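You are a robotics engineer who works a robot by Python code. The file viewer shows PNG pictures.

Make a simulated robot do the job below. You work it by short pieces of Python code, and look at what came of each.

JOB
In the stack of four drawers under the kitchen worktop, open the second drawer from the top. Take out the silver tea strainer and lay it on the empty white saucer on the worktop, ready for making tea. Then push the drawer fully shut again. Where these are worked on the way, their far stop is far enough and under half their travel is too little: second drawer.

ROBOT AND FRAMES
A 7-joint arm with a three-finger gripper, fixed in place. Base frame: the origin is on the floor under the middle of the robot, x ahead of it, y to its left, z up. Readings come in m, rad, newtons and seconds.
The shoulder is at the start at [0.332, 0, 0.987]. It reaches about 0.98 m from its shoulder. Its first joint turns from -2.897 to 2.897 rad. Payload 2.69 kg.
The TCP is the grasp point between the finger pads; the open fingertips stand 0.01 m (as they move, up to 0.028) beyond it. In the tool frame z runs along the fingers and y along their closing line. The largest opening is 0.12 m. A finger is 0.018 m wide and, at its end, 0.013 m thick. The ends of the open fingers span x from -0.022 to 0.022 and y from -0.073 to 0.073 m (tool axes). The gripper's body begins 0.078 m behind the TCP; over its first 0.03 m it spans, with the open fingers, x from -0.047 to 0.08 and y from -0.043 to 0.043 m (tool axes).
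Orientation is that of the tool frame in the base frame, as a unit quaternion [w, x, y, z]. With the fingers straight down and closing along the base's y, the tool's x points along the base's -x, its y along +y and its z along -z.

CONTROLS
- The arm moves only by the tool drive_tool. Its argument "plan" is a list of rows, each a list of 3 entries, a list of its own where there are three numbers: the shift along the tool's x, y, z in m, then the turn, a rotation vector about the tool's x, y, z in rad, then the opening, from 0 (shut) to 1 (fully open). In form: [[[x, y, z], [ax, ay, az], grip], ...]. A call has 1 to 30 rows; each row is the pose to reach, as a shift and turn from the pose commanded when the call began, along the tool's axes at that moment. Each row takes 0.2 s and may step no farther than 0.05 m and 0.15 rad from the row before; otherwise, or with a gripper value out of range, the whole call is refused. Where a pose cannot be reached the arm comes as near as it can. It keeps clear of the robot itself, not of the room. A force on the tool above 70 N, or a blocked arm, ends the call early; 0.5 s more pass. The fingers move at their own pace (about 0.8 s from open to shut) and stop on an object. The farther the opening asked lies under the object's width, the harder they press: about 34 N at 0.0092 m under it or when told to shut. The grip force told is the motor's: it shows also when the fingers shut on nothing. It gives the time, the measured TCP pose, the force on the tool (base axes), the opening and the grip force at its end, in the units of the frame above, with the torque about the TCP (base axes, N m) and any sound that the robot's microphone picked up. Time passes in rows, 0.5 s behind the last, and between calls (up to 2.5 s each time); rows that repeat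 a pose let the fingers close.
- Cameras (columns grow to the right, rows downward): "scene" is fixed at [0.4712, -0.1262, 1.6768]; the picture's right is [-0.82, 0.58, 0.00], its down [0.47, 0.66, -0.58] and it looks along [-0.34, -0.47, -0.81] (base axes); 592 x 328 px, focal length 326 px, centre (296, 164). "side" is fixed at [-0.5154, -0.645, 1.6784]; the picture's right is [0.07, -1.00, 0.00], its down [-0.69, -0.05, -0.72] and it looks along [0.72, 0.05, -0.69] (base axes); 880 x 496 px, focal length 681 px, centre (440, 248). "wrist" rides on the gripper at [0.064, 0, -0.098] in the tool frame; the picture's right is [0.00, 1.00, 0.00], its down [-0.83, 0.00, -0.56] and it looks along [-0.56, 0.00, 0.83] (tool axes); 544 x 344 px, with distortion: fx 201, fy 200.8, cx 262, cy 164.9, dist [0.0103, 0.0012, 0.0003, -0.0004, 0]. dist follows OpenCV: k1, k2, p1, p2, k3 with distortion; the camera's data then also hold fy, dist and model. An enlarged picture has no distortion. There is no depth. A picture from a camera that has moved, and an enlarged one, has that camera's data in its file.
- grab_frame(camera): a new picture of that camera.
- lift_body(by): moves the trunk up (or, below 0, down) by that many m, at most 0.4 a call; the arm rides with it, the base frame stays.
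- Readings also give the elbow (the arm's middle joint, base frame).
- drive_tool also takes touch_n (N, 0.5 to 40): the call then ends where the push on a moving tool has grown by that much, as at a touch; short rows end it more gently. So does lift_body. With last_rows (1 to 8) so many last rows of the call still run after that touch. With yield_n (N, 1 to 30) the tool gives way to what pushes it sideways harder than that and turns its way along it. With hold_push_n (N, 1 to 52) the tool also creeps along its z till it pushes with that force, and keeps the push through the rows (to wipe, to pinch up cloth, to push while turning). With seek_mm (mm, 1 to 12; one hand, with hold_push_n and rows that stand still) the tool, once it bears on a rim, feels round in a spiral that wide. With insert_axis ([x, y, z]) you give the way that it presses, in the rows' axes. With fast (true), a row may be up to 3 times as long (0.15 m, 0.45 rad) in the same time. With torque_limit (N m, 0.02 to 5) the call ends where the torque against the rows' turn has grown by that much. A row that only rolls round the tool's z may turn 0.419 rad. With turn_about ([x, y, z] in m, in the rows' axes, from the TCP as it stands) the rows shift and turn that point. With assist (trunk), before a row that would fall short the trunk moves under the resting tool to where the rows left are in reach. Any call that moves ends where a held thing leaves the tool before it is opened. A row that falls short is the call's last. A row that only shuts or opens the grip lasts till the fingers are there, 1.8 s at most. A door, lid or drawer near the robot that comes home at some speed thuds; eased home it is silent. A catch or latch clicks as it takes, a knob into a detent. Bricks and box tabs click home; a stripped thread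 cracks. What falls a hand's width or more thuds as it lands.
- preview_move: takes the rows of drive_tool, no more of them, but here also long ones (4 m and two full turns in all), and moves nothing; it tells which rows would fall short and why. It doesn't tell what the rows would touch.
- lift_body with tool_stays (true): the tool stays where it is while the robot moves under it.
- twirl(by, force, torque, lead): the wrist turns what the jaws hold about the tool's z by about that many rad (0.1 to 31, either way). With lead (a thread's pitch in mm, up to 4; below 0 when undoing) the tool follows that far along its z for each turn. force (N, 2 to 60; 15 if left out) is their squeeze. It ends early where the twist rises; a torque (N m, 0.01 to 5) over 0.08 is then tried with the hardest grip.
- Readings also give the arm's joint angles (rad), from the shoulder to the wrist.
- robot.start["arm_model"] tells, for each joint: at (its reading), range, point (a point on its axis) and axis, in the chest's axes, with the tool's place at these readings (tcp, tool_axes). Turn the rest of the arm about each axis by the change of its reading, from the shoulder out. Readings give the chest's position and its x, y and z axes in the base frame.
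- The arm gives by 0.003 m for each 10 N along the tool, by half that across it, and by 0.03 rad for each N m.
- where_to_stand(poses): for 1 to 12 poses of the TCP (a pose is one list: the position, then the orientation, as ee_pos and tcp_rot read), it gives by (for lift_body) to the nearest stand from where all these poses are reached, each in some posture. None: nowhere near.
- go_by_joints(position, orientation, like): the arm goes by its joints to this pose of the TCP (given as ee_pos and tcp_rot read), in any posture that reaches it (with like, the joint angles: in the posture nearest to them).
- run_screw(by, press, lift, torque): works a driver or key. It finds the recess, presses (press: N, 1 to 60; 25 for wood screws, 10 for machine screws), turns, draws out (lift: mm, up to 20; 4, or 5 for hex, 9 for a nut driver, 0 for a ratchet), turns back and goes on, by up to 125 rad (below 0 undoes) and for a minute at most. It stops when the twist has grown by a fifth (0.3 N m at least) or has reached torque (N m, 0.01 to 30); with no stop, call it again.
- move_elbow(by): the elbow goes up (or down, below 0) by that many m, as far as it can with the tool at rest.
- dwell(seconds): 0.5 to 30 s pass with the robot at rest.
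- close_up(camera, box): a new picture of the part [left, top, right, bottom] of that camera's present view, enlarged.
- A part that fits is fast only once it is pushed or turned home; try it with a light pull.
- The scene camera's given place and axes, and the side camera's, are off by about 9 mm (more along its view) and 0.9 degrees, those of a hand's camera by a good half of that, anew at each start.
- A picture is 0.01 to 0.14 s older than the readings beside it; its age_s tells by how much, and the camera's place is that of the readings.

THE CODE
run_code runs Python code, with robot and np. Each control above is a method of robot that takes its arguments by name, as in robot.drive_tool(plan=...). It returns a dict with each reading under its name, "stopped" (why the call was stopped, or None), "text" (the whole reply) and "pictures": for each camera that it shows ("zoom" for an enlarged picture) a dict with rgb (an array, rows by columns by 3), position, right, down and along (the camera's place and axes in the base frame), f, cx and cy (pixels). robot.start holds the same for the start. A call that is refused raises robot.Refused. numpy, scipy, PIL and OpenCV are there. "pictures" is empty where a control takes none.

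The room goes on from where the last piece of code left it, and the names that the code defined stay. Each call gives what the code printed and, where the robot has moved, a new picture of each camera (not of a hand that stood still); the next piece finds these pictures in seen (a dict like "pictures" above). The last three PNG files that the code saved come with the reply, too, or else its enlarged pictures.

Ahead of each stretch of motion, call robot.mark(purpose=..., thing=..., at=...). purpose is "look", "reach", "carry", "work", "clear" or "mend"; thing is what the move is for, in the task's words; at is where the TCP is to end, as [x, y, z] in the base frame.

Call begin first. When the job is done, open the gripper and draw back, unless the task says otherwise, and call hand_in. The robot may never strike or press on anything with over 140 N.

Request:
begin()

```text
The code runs in /workdir/runs/start0.
clock: 0.0
ee_pos: [-0.0249, -0.4799, 1.1826]
tcp_rot: [0.0, 0.001, 1.0, -0.001]
contact_force: [0.2, 1.0, 0.3]
wrist_torque: [0.0, -0.01, -0.01]
width: 0.1202
grasp_force: 0.1
joint angles: [2.178, 0.716, -0.115, 0.485, 0.082, 1.943, -2.238]
elbow: [0.163, -0.2347, 1.2615]
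trunk travel left (down, up): [-0.283, 0.303]
chest position: [0.3318, -0.0008, 0.987]
chest axes: [[1.0, 0.0, -0.0005], [0.0, 1.0, 0.0008], [0.0005, -0.0008, 1.0]]
at 0 s; pictures: scene, wrist, side
```

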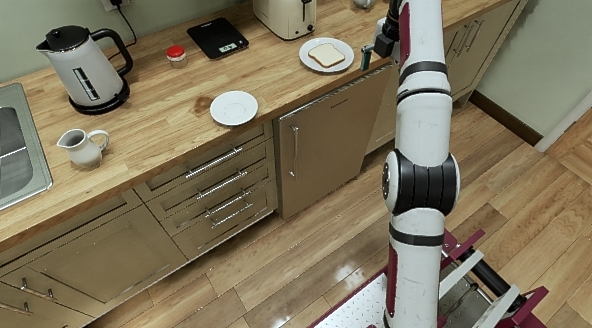

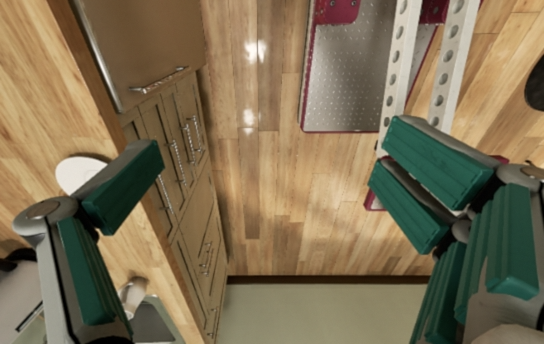

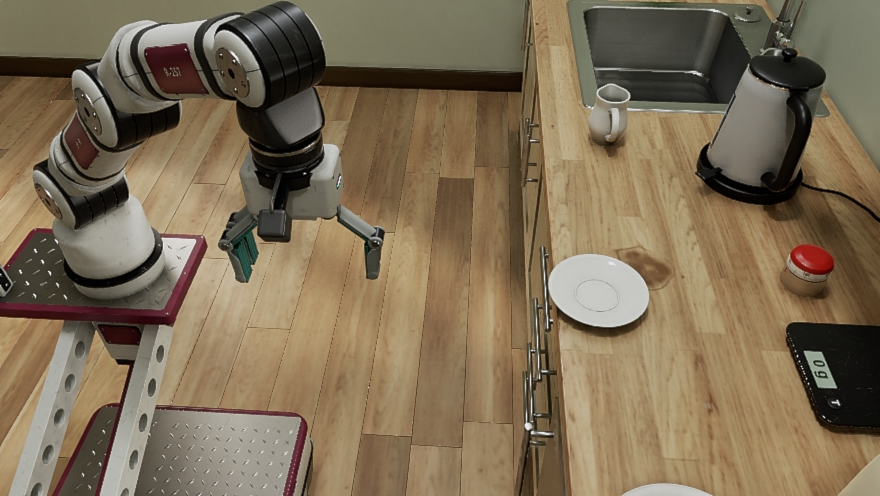

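```python
import json
print({k:(v if k!='pictures' else list(v)) for k,v in robot.start.items()})
for c,p in robot.start['pictures'].items():
    print(c,{k:v for k,v in p.items() if k!='rgb'})
z1=robot.close_up(camera='scene',box=[130,110,310,270])
z2=robot.close_up(camera='side',box=[470,230,680,460])
for z in (z1,z2):
    print({k:v for k,v in z['pictures']['zoom'].items() if k!='rgb'}, z['pictures']['zoom']['rgb'].shape)
```

```text
{'stopped': None, 'text': 'clock: 0.0\nee_pos: [-0.0249, -0.4799, 1.1826]\ntcp_rot: [0.0, 0.001, 1.0, -0.001]\ncontact_force: [0.2, 1.0, 0.3]\nwrist_torque: [0.0, -0.01, -0.01]\nwidth: 0.1202\ngrasp_force: 0.1\njoint angles: [2.178, 0.716, -0.115, 0.485, 0.082, 1.943, -2.238]\nelbow: [0.163, -0.2347, 1.2615]\ntrunk travel left (down, up): [-0.283, 0.303]\nchest position: [0.3318, -0.0008, 0.987]\nchest axes: [[1.0, 0.0, -0.0005], [0.0, 1.0, 0.0008], [0.0005, -0.0008, 1.0]]', 'clock': 0.0, 'ee_pos': [-0.0249, -0.4799, 1.1826], 'tcp_rot': [0.0, 0.001, 1.0, -0.001], 'contact_force': [0.2, 1.0, 0.3], 'wrist_torque': [0.0, -0.01, -0.01], 'width': 0.1202, 'grasp_force': 0.1, 'joint angles': [2.178, 0.716, -0.115, 0.485, 0.082, 1.943, -2.238], 'elbow': [0.163, -0.2347, 1.2615], 'trunk travel left (down, up)': [-0.283, 0.303], 'chest position': [0.3318, -0.0008, 0.987], 'chest axes': [[1.0, 0.0, -0.0005], [0.0, 1.0, 0.0008], [0.0005, -0.0008, 1.0]], 'pictures': ['scene', 'wrist', 'side'], 'arm_model': {'at': [2.17904, 0.71628, -0.11554, 0.4845, 0.08133, 1.9429, -2.23664], 'range': [[-2.86234, 2.86234], [-1.46608, 2.05949], [-2.56563, 2.56563], [0.03491, 2.56563], [-2.86234, 2.86234], [-2.00713, 2.00713], [-3.00197, 3.00197]], 'point': [[-0.0004, 0.0006, -0.1564], [-0.0005, 0.0008, 0.0014], [-0.0447, -0.0626, 0.0902], [-0.1679, -0.2315, 0.2722],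 [-0.2209, -0.304, 0.3484], [-0.357, -0.4772, 0.4345], [-0.357, -0.4772, 0.3645]], 'axis': [[0.0005, -0.0008, -1.0], [0.8207, -0.5714, 0.0008], [-0.3756, -0.5383, 0.7544], [0.7655, -0.639, -0.0749], [-0.5757, -0.7323, 0.3639], [0.7864, -0.6178, 0.0009], [0.0004, -0.0009, -1.0]], 'slides': [False, False, False, False, False, False, False], 'tcp': [-0.3569, -0.4774, 0.1991], 'tool_axes': [[-1.0, 0.0, -0.0004], [0.0, 1.0, -0.0009], [0.0004, -0.0009, -1.0]]}}
scene {'position': array([ 0.4712, -0.1262,  1.6768]), 'right': array([-0.816 ,  0.5781,  0.    ]), 'down': array([ 0.4706,  0.6643, -0.5808]), 'along': array([-0.3357, -0.4739, -0.8141]), 'f': 326.2, 'cx': 296.0, 'cy': 164.0, 'age_s': 0.1}
wrist {'position': array([-0.0884, -0.4794,  1.2813]), 'right': array([-4.7e-03,  1.0e+00,  6.0e-04]), 'down': array([0.8316, 0.0036, 0.5554]), 'along': array([ 0.5554,  0.0031, -0.8316]), 'f': 201.0, 'cx': 262.0, 'cy': 164.9, 'fy': 200.8, 'dist': array([ 0.0103,  0.0012,  0.0003, -0.0004,  0.    ]), 'model': 'radial', 'age_s': 0.043}
side {'position': array([-0.5154, -0.645 ,  1.6784]), 'right': array([ 0.0659, -0.9978,  0.    ]), 'down': array([-0.6909, -0.0456, -0.7215]), 'along': array([ 0.7199,  0.0475, -0.6924]), 'f': 681.4, 'cx': 440.0, 'cy': 248.0, 'age_s': 0.111}
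{'position': array([ 0.4712, -0.1262,  1.6768]), 'right': array([-0.816 ,  0.5781,  0.    ]), 'down': array([ 0.4706,  0.6643, -0.5808]), 'along': array([-0.3357, -0.4739, -0.8141]), 'f': 668.6, 'cx': 451.8, 'cy': 110.7, 'age_s': 0.1} (328, 592, 3)
{'position': array([-0.5154, -0.645 ,  1.6784]), 'right': array([ 0.0659, -0.9978,  0.    ]), 'down': array([-0.6909, -0.0456, -0.7215]), 'along': array([ 0.7199,  0.0475, -0.6924]), 'f': 1469.4, 'cx': 148.9, 'cy': 38.8, 'age_s': 0.111} (496, 880, 3)
at 0 s; pictures: 002_zoom.png, 003_zoom.png
```

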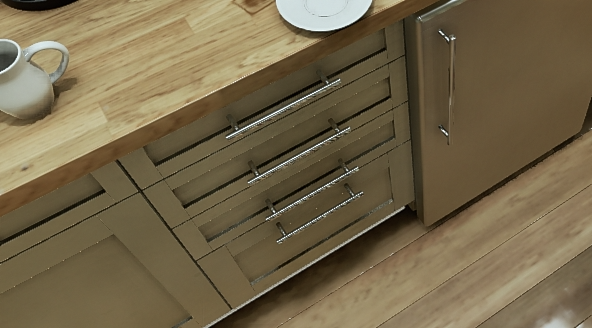

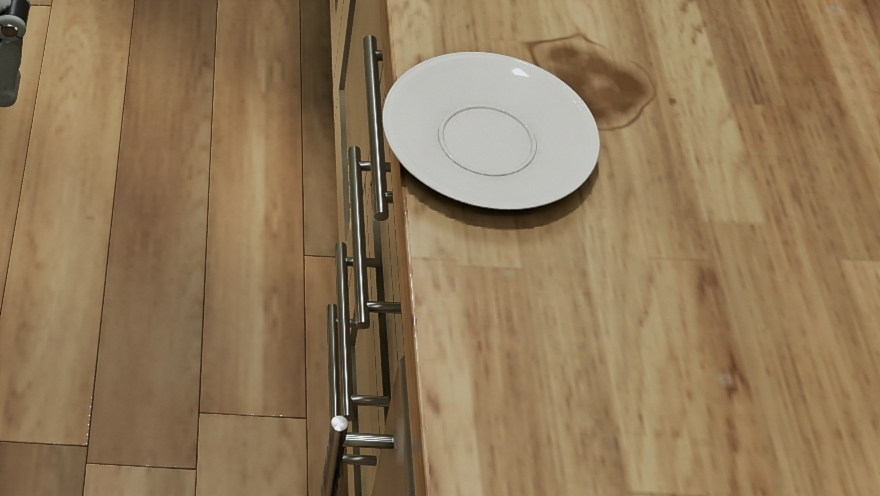

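```python
from PIL import Image
import cv2
from scipy.spatial.transform import Rotation as Rot
def zoom(cam,box,name=None,scale=1):
    p=robot.close_up(camera=cam,box=box)['pictures']['zoom']
    p=dict(p)
    if scale!=1:
        p['rgb']=cv2.resize(p['rgb'],None,fx=scale,fy=scale,interpolation=cv2.INTER_CUBIC)
        p['f']*=scale;p['cx']*=scale;p['cy']*=scale
        if 'fy' in p: p['fy']*=scale
    if name: Image.fromarray(p['rgb']).save(name+'.png')
    return p
def ray(p,u,v):
    if p.get('dist') is not None and np.any(p['dist']):
        K=np.array([[p['f'],0,p['cx']],[0,p.get('fy',p['f']),p['cy']],[0,0,1.]])
        x,y=cv2.undistortPoints(np.array([[[u,v]]],float),K,np.array(p['dist'],float))[0,0]
    else:
        x=(u-p['cx'])/p['f'];y=(v-p['cy'])/p.get('fy',p['f'])
    d=np.array(p['along'])+x*np.array(p['right'])+y*np.array(p['down'])
    return np.array(p['position'],float),d/np.linalg.norm(d)
def onplane(p,u,v,val,ax=2):
    o,d=ray(p,u,v);return o+d*(val-o[ax])/d[ax]
def tri(*obs):
    A=np.zeros((3,3));b=np.zeros(3);rs=[ray(*o) for o in obs]
    for o,d in rs:
        M=np.eye(3)-np.outer(d,d);A+=M;b+=M@o
    X=np.linalg.solve(A,b)
    return X,[float(np.linalg.norm(np.cross(X-o,d))) for o,d in rs]
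def proj(p,X):
    d=np.array(X)-p['position'];z=d@p['along']
    return np.array([p['cx']+p['f']*(d@p['right'])/z,p['cy']+p.get('fy',p['f'])*(d@p['down'])/z])
np.set_printoptions(precision=4,suppress=True)
A1=zoom('scene',[175,138,265,232],'a1',1.5)
A2=zoom('wrist',[120,55,220,220],'a2',2)
A3=zoom('side',[490,235,590,455],'a3',1.5)
```

```text
at 0 s; pictures: a1.png, a2.png, a3.png
```

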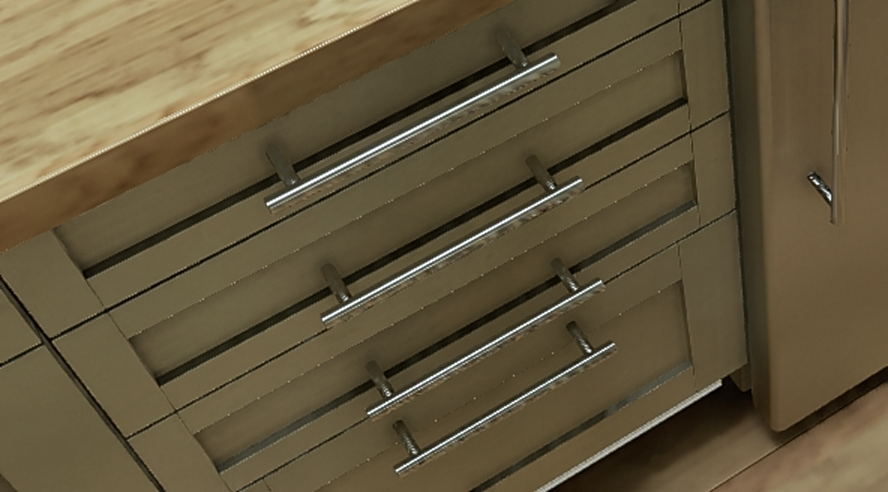

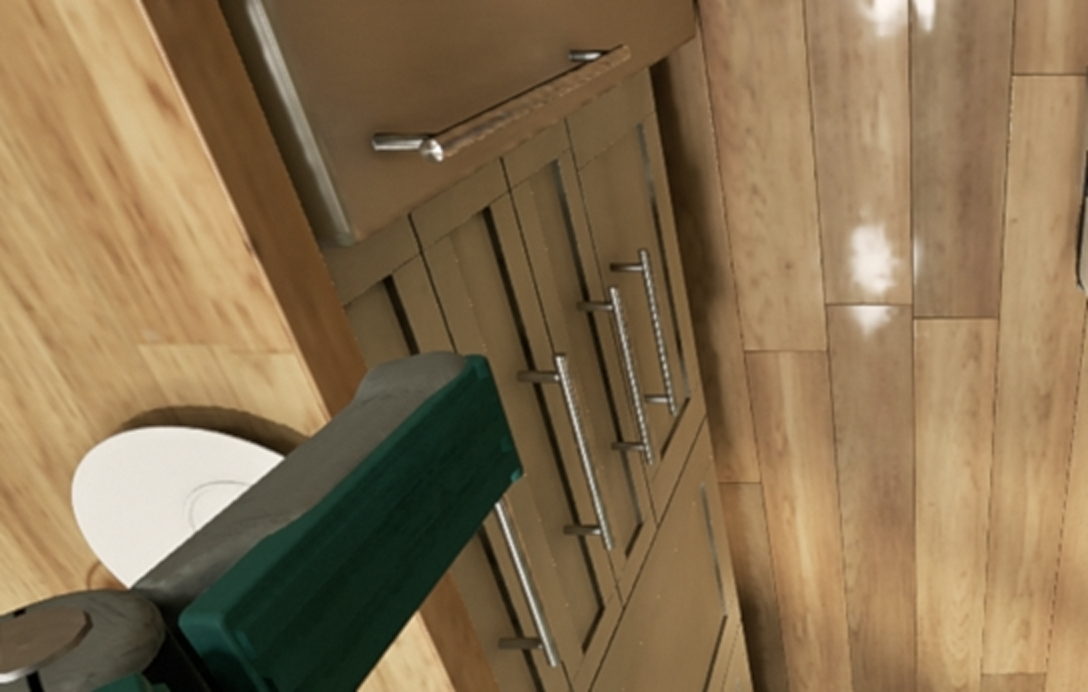

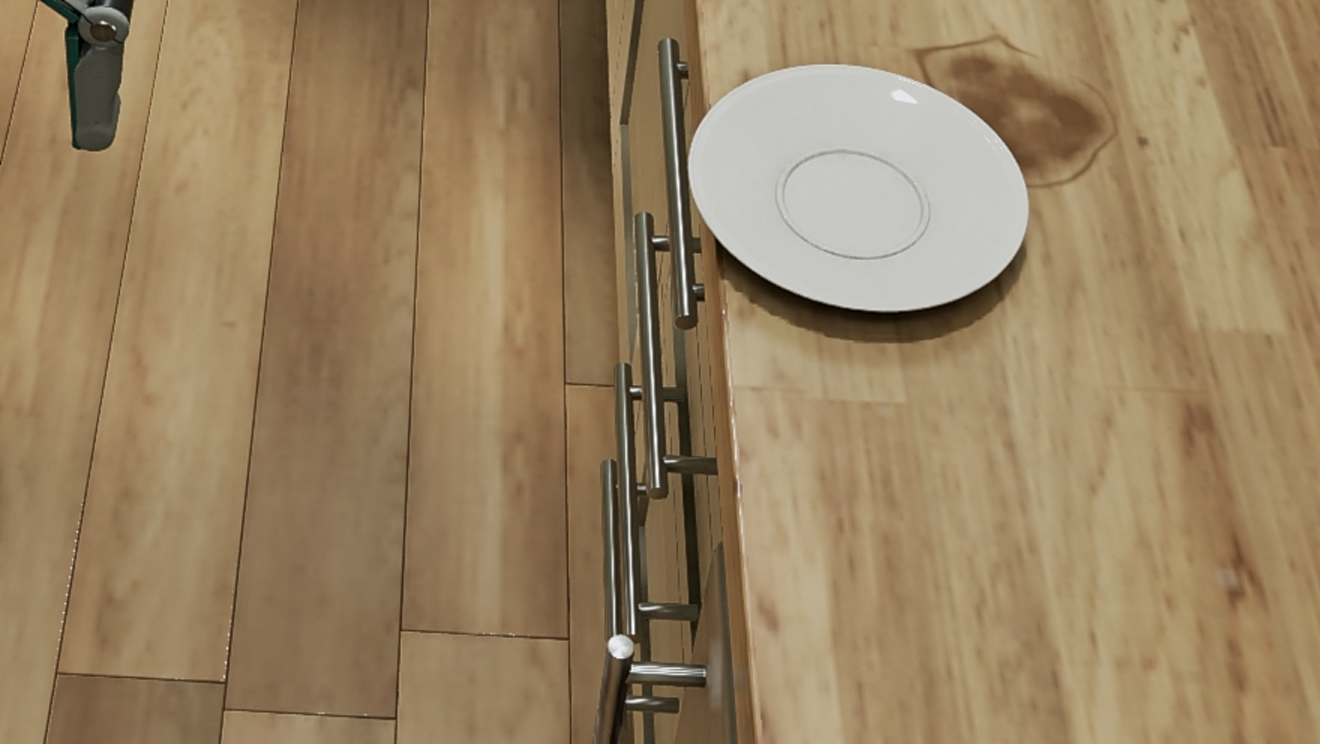

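```python
pts={'h1+':[(A1,268,205),(A2,554,665),(A3,668,44)],
'h1-':[(A1,557,62),(A3,686,322)],
'h2+':[(A1,324,321),(A2,610,548),(A3,644,217)],
'h2-':[(A1,581,183),(A2,560,356),(A3,657,492)],
'h3+':[(A1,369,415),(A2,650,462),(A3,623,367)],
'h3-':[(A1,603,286),(A2,613,289)],
'h4+':[(A1,396,472),(A2,673,414),(A3,608,463)],
'h4-':[(A1,614,347),(A2,643,251)]}
for k,o in pts.items():
    print(k,tri(*o))
    if len(o)==3: print('    ',tri(o[0],o[1])[0],tri(o[0],o[2])[0],tri(o[1],o[2])[0])
B1=zoom('scene',[200,84,270,134],'b1',1.5)
B2=zoom('side',[190,130,410,300],'b2',1.5)
B3=zoom('scene',[340,0,440,90],'b3',1.5)
```

```text
h1+ (array([ 0.4238, -0.7811,  0.8042]), [0.011169612973406578, 0.006243375354619748, 0.013400886423730681])
     [ 0.427  -0.7813  0.8122] [ 0.4223 -0.7845  0.7996] [ 0.4154 -0.7744  0.8073]
h1- (array([ 0.2233, -0.7836,  0.7975]), [0.009237109561120877, 0.00923710956112087])
h2+ (array([ 0.4245, -0.7825,  0.6586]), [0.012242298092916819, 0.00564817734011428, 0.012550241033052578])
     [ 0.4273 -0.7831  0.6665] [ 0.423  -0.7857  0.6553] [ 0.4232 -0.7777  0.6548]
h2- (array([ 0.2252, -0.7829,  0.6557]), [0.010979254664219763, 0.003646536301498852, 0.010171121992310225])
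     [ 0.2282 -0.7848  0.6605] [ 0.2238 -0.7848  0.6549] [ 0.2251 -0.7791  0.6506]
h3+ (array([ 0.425 , -0.7842,  0.5133]), [0.013370168733779594, 0.004856490644075116, 0.012500097529269229])
     [ 0.4279 -0.786   0.5204] [ 0.4238 -0.787   0.511 ] [ 0.425  -0.7795  0.5071]
h3- (array([ 0.2287, -0.7852,  0.517 ]), [0.005813341485446344, 0.005813341485446446])
h4+ (array([ 0.4253, -0.7848,  0.4102]), [0.014679480443677466, 0.004629853855453741, 0.01361007209421438])
     [ 0.4285 -0.7873  0.4175] [ 0.4242 -0.7874  0.4081] [ 0.425  -0.7794  0.4036]
h4- (array([ 0.2291, -0.7869,  0.4135]), [0.007464021544744921, 0.007464021544744993])
at 0 s; pictures: b1.png, b2.png, b3.png
```

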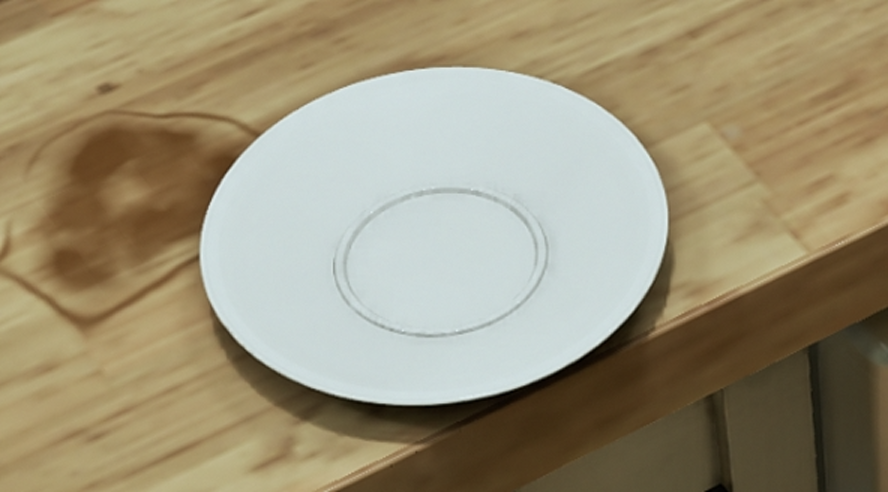

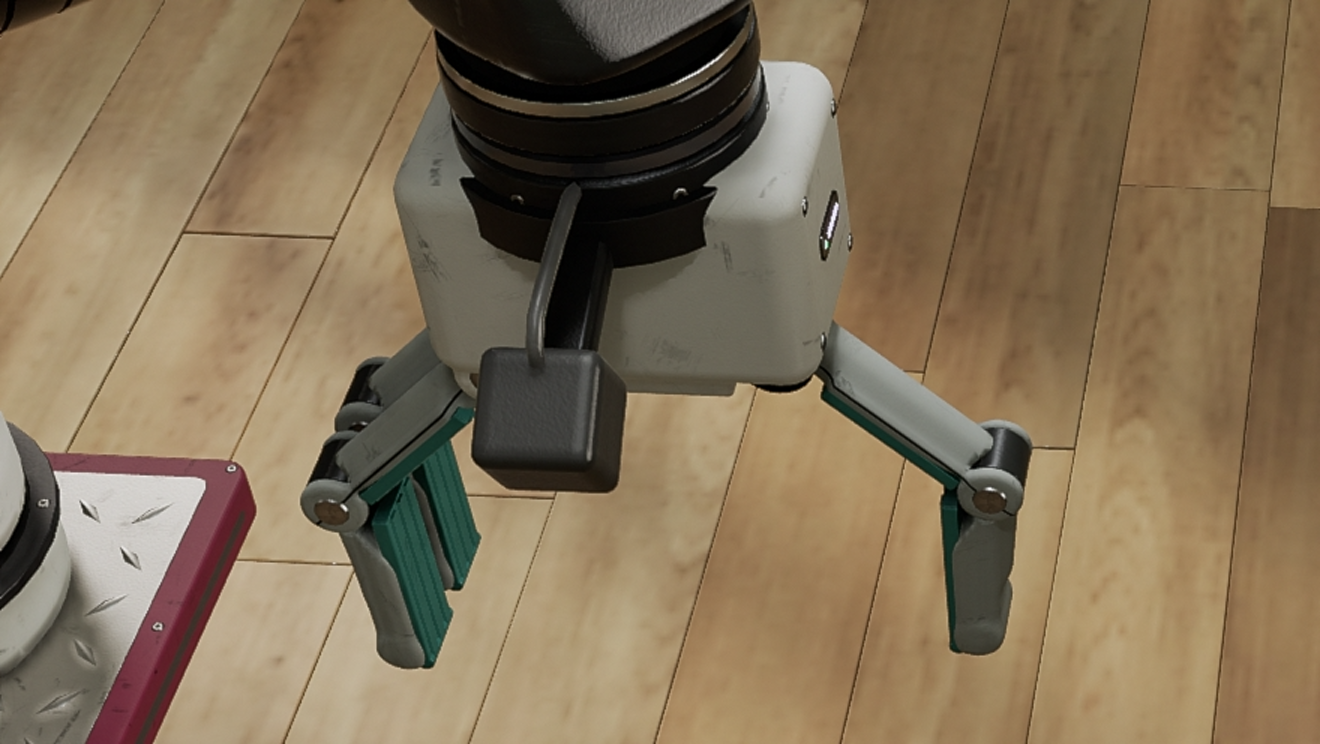

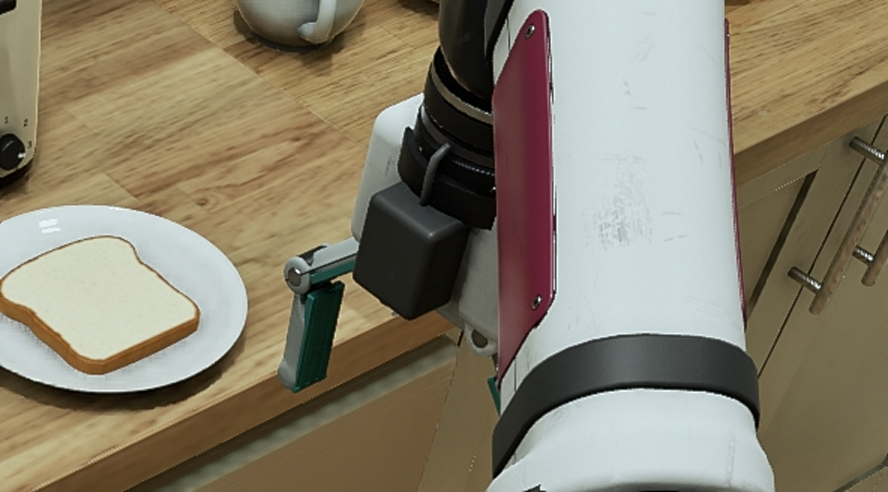

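```python
print('saucer ring',tri((B1,440,262),(A3,853,204)))
print('post base h2+',tri((A1,328,270),(A2,566,530)))
print('post base h2-',tri((A1,533,161),(A2,521,376)))
print('front corners d2 top-',tri((A1,722,-4),(A2,411,216)),'bot-',tri((A1,729,111),(A2,502,158)))
print('front corners d2 top+',tri((A1,52,341),(A2,575,700)),'bot+',tri((A1,126,438),(A2,623,606)))
print('knuckle',tri((B3,305,268),(B2,995,470)))
for nm,uv,x in [('k1',(989,500),-0.0249-0.0105),('k2',(330,511),-0.0249-0.0235),('b2',(478,385),-0.0249-0.0235),('tip1',(952,650),-0.0249-0.009),('tip2',(432,667),-0.0249-0.022)]:
    print(nm,onplane(B2,*uv,x,0)-np.array(robot.start['ee_pos']))
def q2R(q): return Rot.from_quat([q[1],q[2],q[3],q[0]])
def R2q(R):
    q=R.as_quat();return [float(q[3]),float(q[0]),float(q[1]),float(q[2])]
def Rtilt(a):
    a=np.radians(a);z=np.array([0,-np.cos(a),-np.sin(a)]);x=np.array([-1.,0,0]);return Rot.from_matrix(np.c_[x,np.cross(z,x),z])
S=dict(robot.start)
def rows_from(poses,P0=None,R0=None):
    P0=np.array(S['ee_pos']) if P0 is None else P0;R0=q2R(S['tcp_rot']) if R0 is None else R0
    return [[R0.inv().apply(np.array(P)-P0).tolist(),(R0.inv()*R).as_rotvec().tolist(),float(g)] for P,R,g in poses]
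H=np.array([0.325,-0.783,0.657])
for a in (30,35,45):
    R=Rtilt(a);z=R.apply([0,0,1])
    ps=[(H-0.10*z,R,0.4),(H-0.01*z,R,0.4),(H-0.01*z+[0,0.3,0],R,0.4),(H-0.01*z+[0,0.36,0],R,0.4),(H-0.01*z+[0,0.42,0],R,0.4)]
    print(a,robot.preview_move(plan=rows_from(ps))['text'])
```

```text
saucer ring (array([ 0.1962, -0.8432,  0.9188]), [0.009452496024131379, 0.009452496024131122])
post base h2+ (array([ 0.4078, -0.8208,  0.6635]), [0.00636036208382144, 0.006360362083821359])
post base h2- (array([ 0.2469, -0.8218,  0.6601]), [0.006174210036312684, 0.006174210036312798])
front corners d2 top- (array([ 0.0852, -0.8148,  0.7429]), [0.0038022698687374236, 0.0038022698687371495]) bot- (array([ 0.0852, -0.8171,  0.6006]), [0.005368609461180604, 0.00536860946118072])
front corners d2 top+ (array([ 0.5761, -0.8313,  0.7224]), [0.007517034249421704, 0.0075170342494215265]) bot+ (array([ 0.5754, -0.8245,  0.5912]), [0.009147330091504412, 0.009147330091504764])
knuckle (array([-0.0287, -0.5552,  1.2248]), [0.005378557226793278, 0.005378557226793025])
k1 [-0.0105 -0.0696  0.0352]
k2 [-0.0235  0.077   0.035 ]
b2 [-0.0235  0.0359  0.0748]
tip1 [-0.009  -0.0572 -0.016 ]
tip2 [-0.022   0.0644 -0.0166]
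30 would fall short: row 5 (row 5: joint 4 at its end (1 is at the shoulder); short by 0.057 m and 0.0 rad; the last pose is in reach with the trunk moved by 0.1 m; with assist the robot looks for a place from which the rows are in reach)
35 would fall short: row 5 (row 5: joint 4 at its end (1 is at the shoulder); short by 0.061 m and 0.0 rad; the last pose is in reach with the trunk moved by 0.1 m; with assist the robot looks for a place from which the rows are in reach)
45 would fall short: row 5 (row 5: joint 4 at its end (1 is at the shoulder); short by 0.058 m and 0.0 rad; the last pose is in reach with the trunk moved by 0.1 m; with assist the robot looks for a place from which the rows are in reach)
at 0 s; pictures: scene, wrist, side
```

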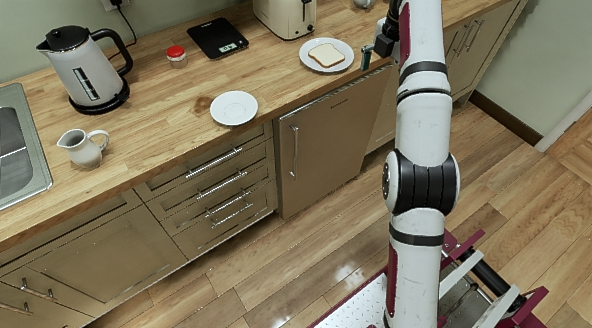

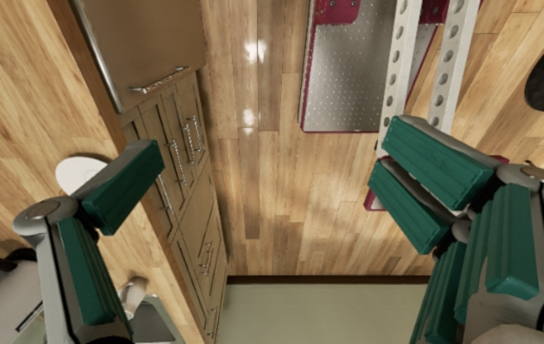

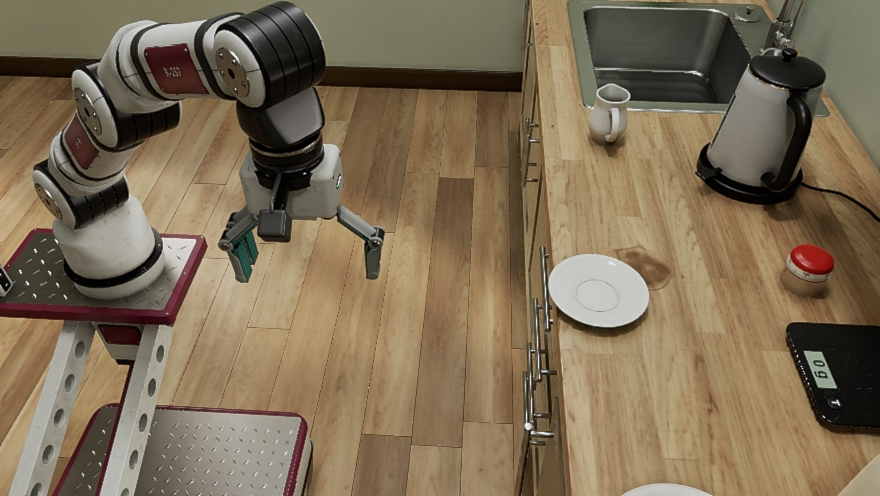

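```python
AM=robot.start['arm_model']
from scipy.optimize import least_squares
from scipy.spatial.transform import Slerp
def fk(q,chest=None):
    chest=np.array(S['chest position']) if chest is None else chest
    R=np.eye(3);t=np.zeros(3);P=[]
    for i in range(7):
        p=np.array(AM['point'][i]);a=np.array(AM['axis'][i]);a/=np.linalg.norm(a)
        P.append(R@p+t+chest)
        Ri=Rot.from_rotvec(a*(q[i]-AM['at'][i])).as_matrix()
        t=R@(p-Ri@p)+t;R=R@Ri
    return R@np.array(AM['tcp'])+t+chest,Rot.from_matrix(R@np.array(AM['tool_axes']).T),np.array(P)
rng=np.array(AM['range'])
def ik(P,R,q0,chest=None):
    def f(q):
        p,r,_=fk(q,chest);return np.r_[(p-P)*10,(r*R.inv()).as_rotvec()*3,0.03*(q-q0)]
    s=least_squares(f,np.clip(q0,rng[:,0]+1e-4,rng[:,1]-1e-4),bounds=(rng[:,0],rng[:,1]))
    return s.x,np.linalg.norm(s.fun[:3])/10
for a,dz in ((40,0),(40,0.08),(50,0.08)):
    R=Rtilt(a);z=R.apply([0,0,1]);q=np.array(S['joint angles']);P0=np.array(S['ee_pos']);R0=q2R(S['tcp_rot'])
    ch=np.array(S['chest position'])+[0,0,dz]
    sl=Slerp([0,1],Rot.concatenate([R0,R]))
    print(a,dz)
    for s in np.linspace(0,1,21):
        q,e=ik(P0+(H-0.1*z-P0)*s,sl(s),q,ch)
    print('pre',q.round(2),round(e,4))
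    for d in (0,0.1,0.2,0.3,0.36,0.42):
        q,e=ik(H-0.01*z+[0,d,0],R,q,ch);J=fk(q,ch)[2];print(d,q.round(2),round(e,4),J[3],J[5])
```

```text
40 0
pre [ 1.82  1.02  0.33  1.73  0.27 -0.48 -2.07] 0.0
0 [ 1.75  1.23  0.28  1.38  0.3  -0.35 -2.11] 0.0 [ 0.2722 -0.3778  1.084 ] [ 0.325  -0.595   0.8147]
0.1 [ 1.85  1.12  0.35  1.79  0.18 -0.62 -2.04] 0.0 [ 0.2415 -0.3583  1.1258] [ 0.325  -0.495   0.8148]
0.2 [ 1.91  1.07  0.36  2.12  0.11 -0.88 -1.99] 0.0 [ 0.2226 -0.3447  1.1456] [ 0.325  -0.395   0.8147]
0.3 [ 1.95  1.08  0.35  2.4   0.05 -1.16 -1.96] 0.0 [ 0.2083 -0.3418  1.1413] [ 0.325  -0.295   0.8148]
0.36 [ 1.97  1.13  0.32  2.55  0.   -1.36 -1.96] 0.0 [ 0.2001 -0.3468  1.1219] [ 0.325  -0.235   0.8148]
0.42 [ 1.98  1.28  0.28  2.57 -0.07 -1.51 -1.98] 0.0403 [ 0.1866 -0.3583  1.0657] [ 0.323  -0.2017  0.7841]
40 0.08
pre [ 1.86  1.21  0.38  1.64  0.22 -0.57 -2.13] 0.0
0 [ 1.78  1.43  0.34  1.24  0.25 -0.39 -2.16] 0.0 [ 0.262  -0.3874  1.0894] [ 0.325  -0.595   0.8148]
0.1 [ 1.88  1.33  0.39  1.66  0.13 -0.69 -2.09] 0.0 [ 0.2253 -0.3749  1.1279] [ 0.325  -0.4951  0.8148]
0.2 [ 1.95  1.3   0.39  1.99  0.05 -0.95 -2.05] 0.0 [ 0.2015 -0.365   1.1408] [ 0.325  -0.395   0.8147]
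0.3 [ 1.99  1.33  0.35  2.25 -0.02 -1.23 -2.04] 0.0 [ 0.1836 -0.3605  1.1281] [ 0.325  -0.295   0.8148]
0.36 [ 2.01  1.38  0.31  2.39 -0.08 -1.42 -2.04] 0.0 [ 0.1749 -0.3599  1.1052] [ 0.325  -0.235   0.8148]
0.42 [ 2.02  1.48  0.26  2.5  -0.14 -1.62 -2.05] 0.0 [ 0.1683 -0.3588  1.068 ] [ 0.325  -0.175   0.8148]
50 0.08
pre [ 1.68  1.13  0.14  1.53  0.31 -0.22 -1.99] 0.0
0 [ 1.62  1.38  0.07  1.15  0.34 -0.09 -1.98] 0.0 [ 0.3156 -0.392   1.1058] [ 0.325  -0.6252  0.845 ]
0.1 [ 1.72  1.24  0.19  1.6   0.21 -0.4  -1.94] 0.0 [ 0.2809 -0.3799  1.1603] [ 0.325  -0.5253  0.845 ]
0.2 [ 1.78  1.18  0.22  1.95  0.13 -0.67 -1.9 ] 0.0 [ 0.2599 -0.3699  1.1843] [ 0.325  -0.4253  0.845 ]
0.3 [ 1.82  1.18  0.22  2.24  0.07 -0.96 -1.87] 0.0 [ 0.2455 -0.3671  1.1832] [ 0.325  -0.3253  0.845 ]
0.36 [ 1.84  1.22  0.21  2.39  0.03 -1.14 -1.86] 0.0 [ 0.2382 -0.3699  1.1674] [ 0.325  -0.2653  0.845 ]
0.42 [ 1.85  1.3   0.18  2.52 -0.01 -1.35 -1.86] 0.0 [ 0.2314 -0.3752  1.1363] [ 0.325  -0.2053  0.845 ]
at 0 s; pictures: none, as the robot has not moved
```

```python
from scipy.interpolate import PchipInterpolator, CubicSpline
CMD={'P':np.array(S['ee_pos']),'R':q2R(S['tcp_rot']),'g':1.0}
def sync():
    CMD['P']=np.array(S['ee_pos']);CMD['R']=q2R(S['tcp_rot'])
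def bez(C,s):
    C=[np.array(c,float) for c in C]
    while len(C)>1: C=[(1-s)*a+s*b for a,b in zip(C[:-1],C[1:])]
    return C[0]
def ease(t,r=0.3):
    v=1/(1-r)
    return v*t*t/(2*r) if t<r else (1-v*(1-t)**2/(2*r) if t>1-r else v*(t-r/2))
def path(P,R=None,g=None,via=(),step=0.04,rstep=0.12,nmin=3,rspan=(0,1),gspan=(0,1)):
    R=CMD['R'] if R is None else R;g=CMD['g'] if g is None else g
    sl=Slerp([0,1],Rot.concatenate([CMD['R'],R]));C=[CMD['P'],*via,P]
    sp=lambda s,a:float(np.clip((s-a[0])/(a[1]-a[0]),0,1))
    for n in range(nmin,31):
        ss=[ease(i/n) for i in range(n+1)]
        ps=[(bez(C,s),sl(sp(s,rspan)),CMD['g']+(g-CMD['g'])*sp(s,gspan)) for s in ss]
        d=max(np.linalg.norm(a[0]-b[0]) for a,b in zip(ps[:-1],ps[1:]));r=max((a[1].inv()*b[1]).magnitude() for a,b in zip(ps[:-1],ps[1:]))
        if d<=step and r<=rstep: break
    return ps[1:]
def prev(ps): return robot.preview_move(plan=rows_from(ps,CMD['P'],CMD['R']))['text']
def run(ps,**kw):
    global S
    r=robot.drive_tool(plan=rows_from(ps,CMD['P'],CMD['R']),**kw);S=r
    print(r['text'])
    CMD['P'],CMD['R'],CMD['g']=np.array(ps[-1][0]),ps[-1][1],ps[-1][2]
    if r['stopped'] or 'yield_n' in kw: sync()
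    return r
RH=Rtilt(40);zH=RH.apply([0,0,1])
ps=path(H-0.11*zH,RH,0.36,via=[H-0.30*zH+[-0.05,0,0]],step=0.045)
print(len(ps),prev(ps))
robot.mark(purpose='reach',thing='handle of the second drawer',at=ps[-1][0].tolist())
r=run(ps);print(CMD['P'],R2q(RH))
```

```text
25 every row is in reach
clock: 6.0
ee_pos: [0.3251, -0.6958, 0.7297]
tcp_rot: [0.001, 0.0, 0.907, -0.422]
contact_force: [0.7, -0.1, -0.7]
wrist_torque: [0.0, 0.01, 0.03]
width: 0.0431
grasp_force: 0.0
joint angles: [1.784, 0.967, 0.269, 1.782, 0.216, -0.473, -1.969]
elbow: [0.2697, -0.3383, 1.1788]
joints allow a turn about the tool's z of: [6.283, -3.665]
trunk travel left (down, up): [-0.283, 0.303]
chest position: [0.3328, 0.0001, 0.986]
chest axes: [[1.0, 0.0, -0.0007], [0.0, 1.0, 0.001], [0.0007, -0.001, 1.0]]
[ 0.325  -0.6987  0.7277] [0.0, 0.0, 0.9063077870366499, -0.42261826174069944]
at 6 s; pictures: scene, wrist, side
```

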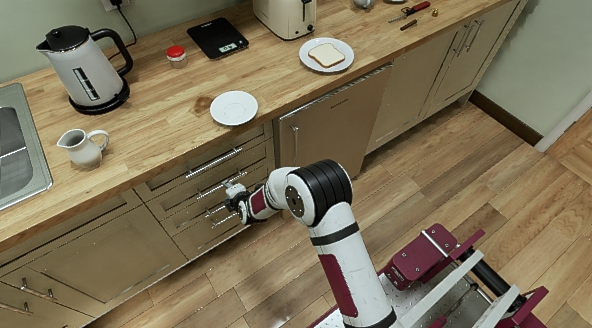

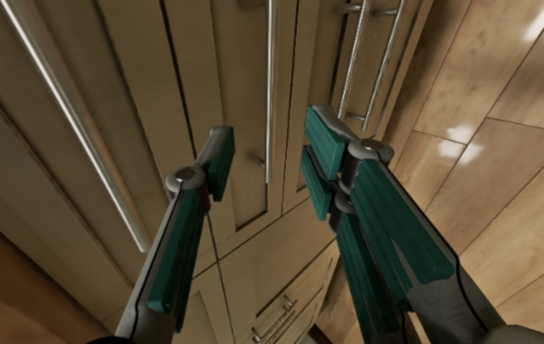

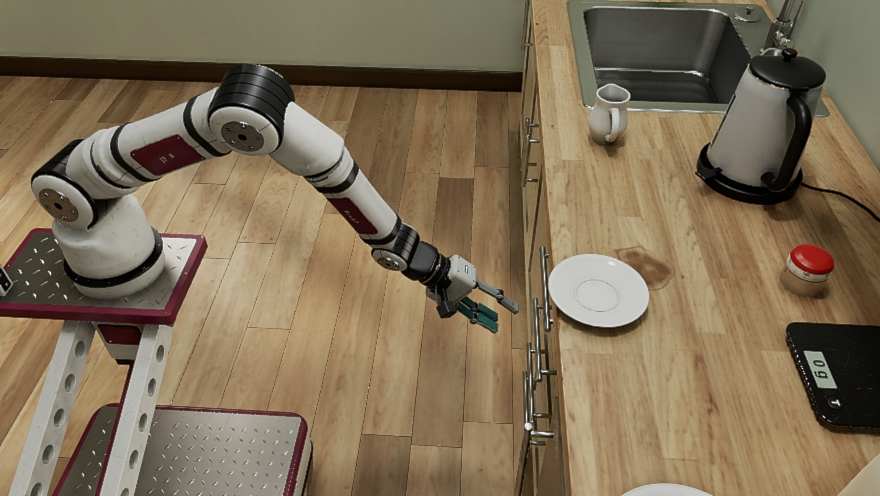

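```python
def big(p,name,scale=2):
    p=dict(p);p['rgb']=cv2.resize(p['rgb'],None,fx=scale,fy=scale,interpolation=cv2.INTER_CUBIC)
    for k in ('f','fy','cx','cy'):
        if k in p:p[k]*=scale
    Image.fromarray(p['rgb']).save(name+'.png');return p
C2=big(seen['wrist'],'c2',2.5)
print({k:v for k,v in C2.items() if k!='rgb'})
C1=zoom('scene',[190,160,280,228],'c1',2)
C3=zoom('side',[420,240,570,390],'c3',1.5)
print(robot.grab_frame(camera='wrist')['text'])
```

```text
{'position': array([ 0.2614, -0.6208,  0.7928]), 'right': array([-0.0038,  0.6467, -0.7627]), 'down': array([0.8329, 0.4242, 0.3555]), 'along': array([ 0.5534, -0.6339, -0.5402]), 'f': 502.5, 'cx': 655.0, 'cy': 412.25, 'fy': 502.0, 'dist': array([ 0.0103,  0.0012,  0.0003, -0.0004,  0.    ]), 'model': 'radial', 'age_s': 0.043}
taken
at 6 s; pictures: c2.png, c1.png, c3.png
```

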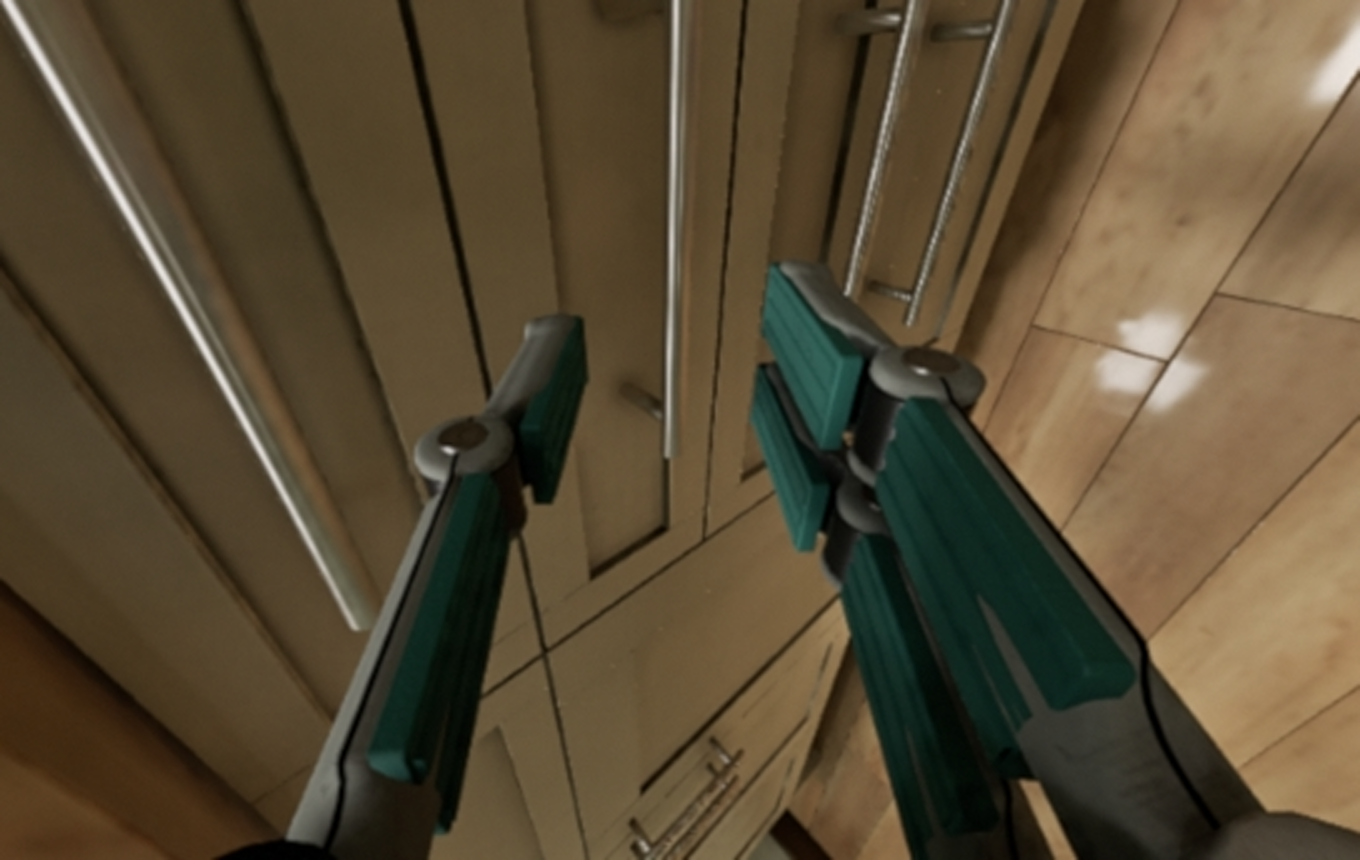

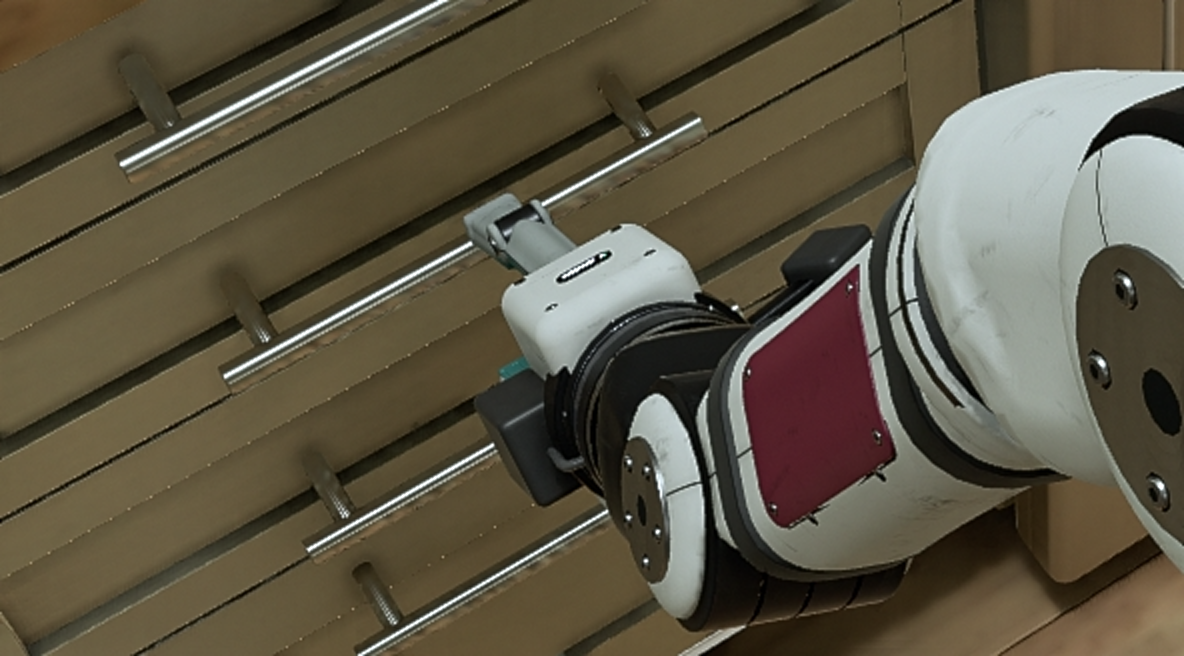

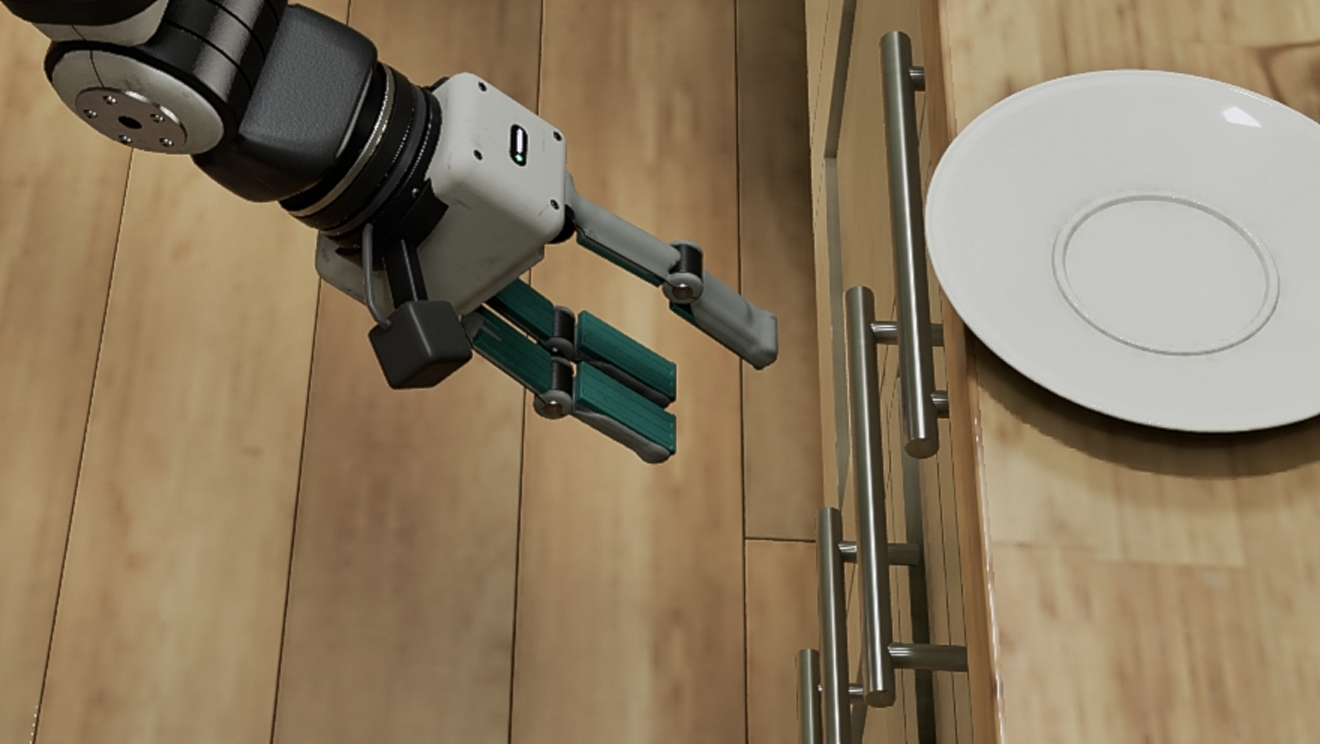

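```python
def tag(p,cam,st):
    p['cam']=cam;p['P']=np.array(st['ee_pos']);p['R']=q2R(st['tcp_rot']);return p
W0=tag(dict(robot.start['pictures']['wrist']),'wrist',robot.start)
for p,c in ((A1,'scene'),(A2,'wrist'),(A3,'side'),(B1,'scene'),(B2,'side'),(B3,'scene')): tag(p,c,robot.start)
for p,c in ((C1,'scene'),(C2,'wrist'),(C3,'side')): tag(p,c,S)
print('cam in tool',W0['R'].inv().apply(W0['position']-W0['P']),C2['R'].inv().apply(C2['position']-C2['P']))
WP={k:list(v) for k,v in pts.items()}
WP['h2+'].append((C2,671,456));WP['h1+'].append((C2,366,624));WP['h4+'].append((C2,910,324))
WP['ring']=[(B1,440,262),(A3,853,204)]
WP['pb2+']=[(A1,328,270),(A2,566,530),(C2,628,390)]
WP['pb3-']=[(A1,558,264),(A2,579,306),(C2,843,24)]
WP['pb4-']=[(A1,572,327),(A2,613,268),(C2,936,33)]
WP['pb4+']=[(A1,399,425),(A2,646,400),(C2,873,287)]
WP['c2b+']=[(A1,126,438),(A2,623,606),(C2,705,540)]
WP['floor']=[(A2,720,482),(A3,565,383)]
# tool points as functions of parameters
TP0=dict(sx=0.022,z1=-0.087,z2=-0.125,sy=-0.043,kx=0.011,kya=0.073,kza=-0.035,kyb=0.034,kzb=-0.02,tzb=0.028)
TO=[]
for sg,zk,o in ((1,'z2',[(B2,804,206),(C3,478,154),(C1,649,254)]),(1,'z1',[(B2,825,340),(C3,554,204),(C1,615,230)]),(-1,'z2',[(B2,833,107),(C3,483,87),(C1,551,307)]),(-1,'z1',[(B2,850,241),(C3,558,136),(C1,518,282)])):
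    TO.append((lambda t,sg=sg,zk=zk:[sg*t['sx'],t['sy'],t[zk]],o))
TO+= [(lambda t:[t['kx'],-t['kya'],t['kza']],[(B2,989,500),(W0,42,209)]),
(lambda t:[-t['kx'],-t['kya'],t['kza']],[(B3,294,274)]),
(lambda t:[t['kx']+0.013,t['kya'],t['kza']],[(B2,330,511)]),
(lambda t:[t['kx'],-t['kyb'],t['kzb']],[(C3,682,291),(C2,462,435)]),
(lambda t:[t['kx']+0.013,t['kyb'],t['kzb']],[(C3,551,408),(C2,930,362)]),
(lambda t:[0.009,-0.0215,t['tzb']],[(C2,582,318)]),
(lambda t:[0.022,0.0215,t['tzb']],[(C2,771,264),(C3,675,452)]),
(lambda t:[-0.022,0.0215,t['tzb']],[(C3,676,365)])]
CAL={c:np.zeros(6) for c in ('scene','side','wrist')}
def cal(p,C=None):
    C=CAL if C is None else C;e=C[p['cam']]
    M=np.c_[p['right'],p['down'],p['along']];M2=M@Rot.from_rotvec(e[3:]).as_matrix()
    q=dict(p);q['position']=p['position']+M@e[:3];q['right'],q['down'],q['along']=M2.T;return q
def angres(p,u,v,X):
    o,d=ray(p,u,v);e=(X-o)/np.linalg.norm(X-o)-d
    return e/(0.003 if p['cam']=='wrist' else 0.0012)
def BA():
    global CAL,XW,TPf
    names=list(WP);tn=list(TP0);cams=list(CAL)
    x0=np.r_[np.concatenate([CAL[c] for c in cams]),[TP0[k] for k in tn],np.concatenate([tri(*[(cal(p),u,v) for p,u,v in WP[k]])[0] for k in names])]
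    def un(x): return {c:x[6*i:6*i+6] for i,c in enumerate(cams)},dict(zip(tn,x[18:18+len(tn)])),dict(zip(names,x[18+len(tn):].reshape(-1,3)))
    def f(x):
        C,t,X=un(x);r=[];cc={}
        def g(p):
            if id(p) not in cc: cc[id(p)]=cal(p,C)
            return cc[id(p)]
        for c in cams:
            s=0.55 if c=='wrist' else 1
            r.append(C[c]/(s*np.array([.006,.006,.01,.01,.01,.01])))
        r.append([(t[k]-TP0[k])/0.005 for k in tn])
        for k in names:
            for p,u,v in WP[k]: r.append(angres(g(p),u,v,X[k]))
        for fn,o in TO:
            for p,u,v in o: r.append(angres(g(p),u,v,p['P']+p['R'].apply(fn(t)))*(1 if p['cam']=='wrist' else 0.6))
        for i in '1234': r.append([(X['h'+i+'+'][2]-X['h'+i+'-'][2])/0.0005])
        for i in '234':
            for s in '+-': r.append((X['h'+i+s][:2]-X['h1'+s][:2])/0.001)
        r.append([X['floor'][2]/0.003])
        return np.concatenate(r)
    s=least_squares(f,x0,x_scale=0.01,loss='soft_l1');CAL,TPf,XW=un(s.x)
    print('rms',np.sqrt(np.mean(s.fun**2)),np.abs(s.fun).max())
    for c in cams: print(c,CAL[c])
    print({k:round(float(v),4) for k,v in TPf.items()})
    for k in names: print(k,XW[k])
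BA()
```

```text
cam in tool [ 0.0635  0.0002 -0.0987] [ 0.0635 -0.     -0.0981]
rms 0.9896602035386415 14.044466595067037
scene [ 0.0028  0.0034  0.006  -0.005   0.0038 -0.0147]
side [-0.0003 -0.0014  0.0038  0.0046  0.0032 -0.0012]
wrist [-0.0052 -0.0011  0.0149  0.0018  0.0011  0.0056]
{'sx': 0.0169, 'z1': -0.0909, 'z2': -0.1265, 'sy': -0.0414, 'kx': 0.0095, 'kya': 0.0727, 'kza': -0.0401, 'kyb': 0.0349, 'kzb': -0.0208, 'tzb': 0.0272}
h1+ [ 0.4261 -0.7796  0.7959]
h1- [ 0.2269 -0.7789  0.7958]
h2+ [ 0.4261 -0.7796  0.6535]
h2- [ 0.227  -0.7791  0.6535]
h3+ [ 0.426  -0.7799  0.5098]
h3- [ 0.227  -0.7787  0.5097]
h4+ [ 0.4259 -0.78    0.4075]
h4- [ 0.2271 -0.7791  0.4075]
ring [ 0.2006 -0.8395  0.915 ]
pb2+ [ 0.4058 -0.8168  0.6509]
pb3- [ 0.246  -0.8163  0.5078]
pb4- [ 0.2464 -0.8161  0.4065]
pb4+ [ 0.4056 -0.8149  0.4081]
c2b+ [ 0.5742 -0.8195  0.5779]
floor [ 0.8132 -0.7892  0.0004]
at 6 s; pictures: none, as the robot has not moved
```

```python
def report(th=1.5):
    for k in WP:
        for p,u,v in WP[k]:
            e=np.linalg.norm(angres(cal(p),u,v,XW[k]))
            if e>th: print(k,p['cam'],u,v,round(e,1),proj(cal(p),XW[k]))
    for fn,o in TO:
        for p,u,v in o:
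            X=p['P']+p['R'].apply(fn(TPf));e=np.linalg.norm(angres(cal(p),u,v,X))
            if e>th: print('T',p['cam'],u,v,round(e,1),proj(cal(p),X))
report()
W0b=big(W0,'w0',2.5)
```

```text
pb4+ wrist 646 400 1.9 [640.7677 399.4572]
floor wrist 720 482 14.4 [758.2212 483.3666]
at 6 s; pictures: w0.png
```

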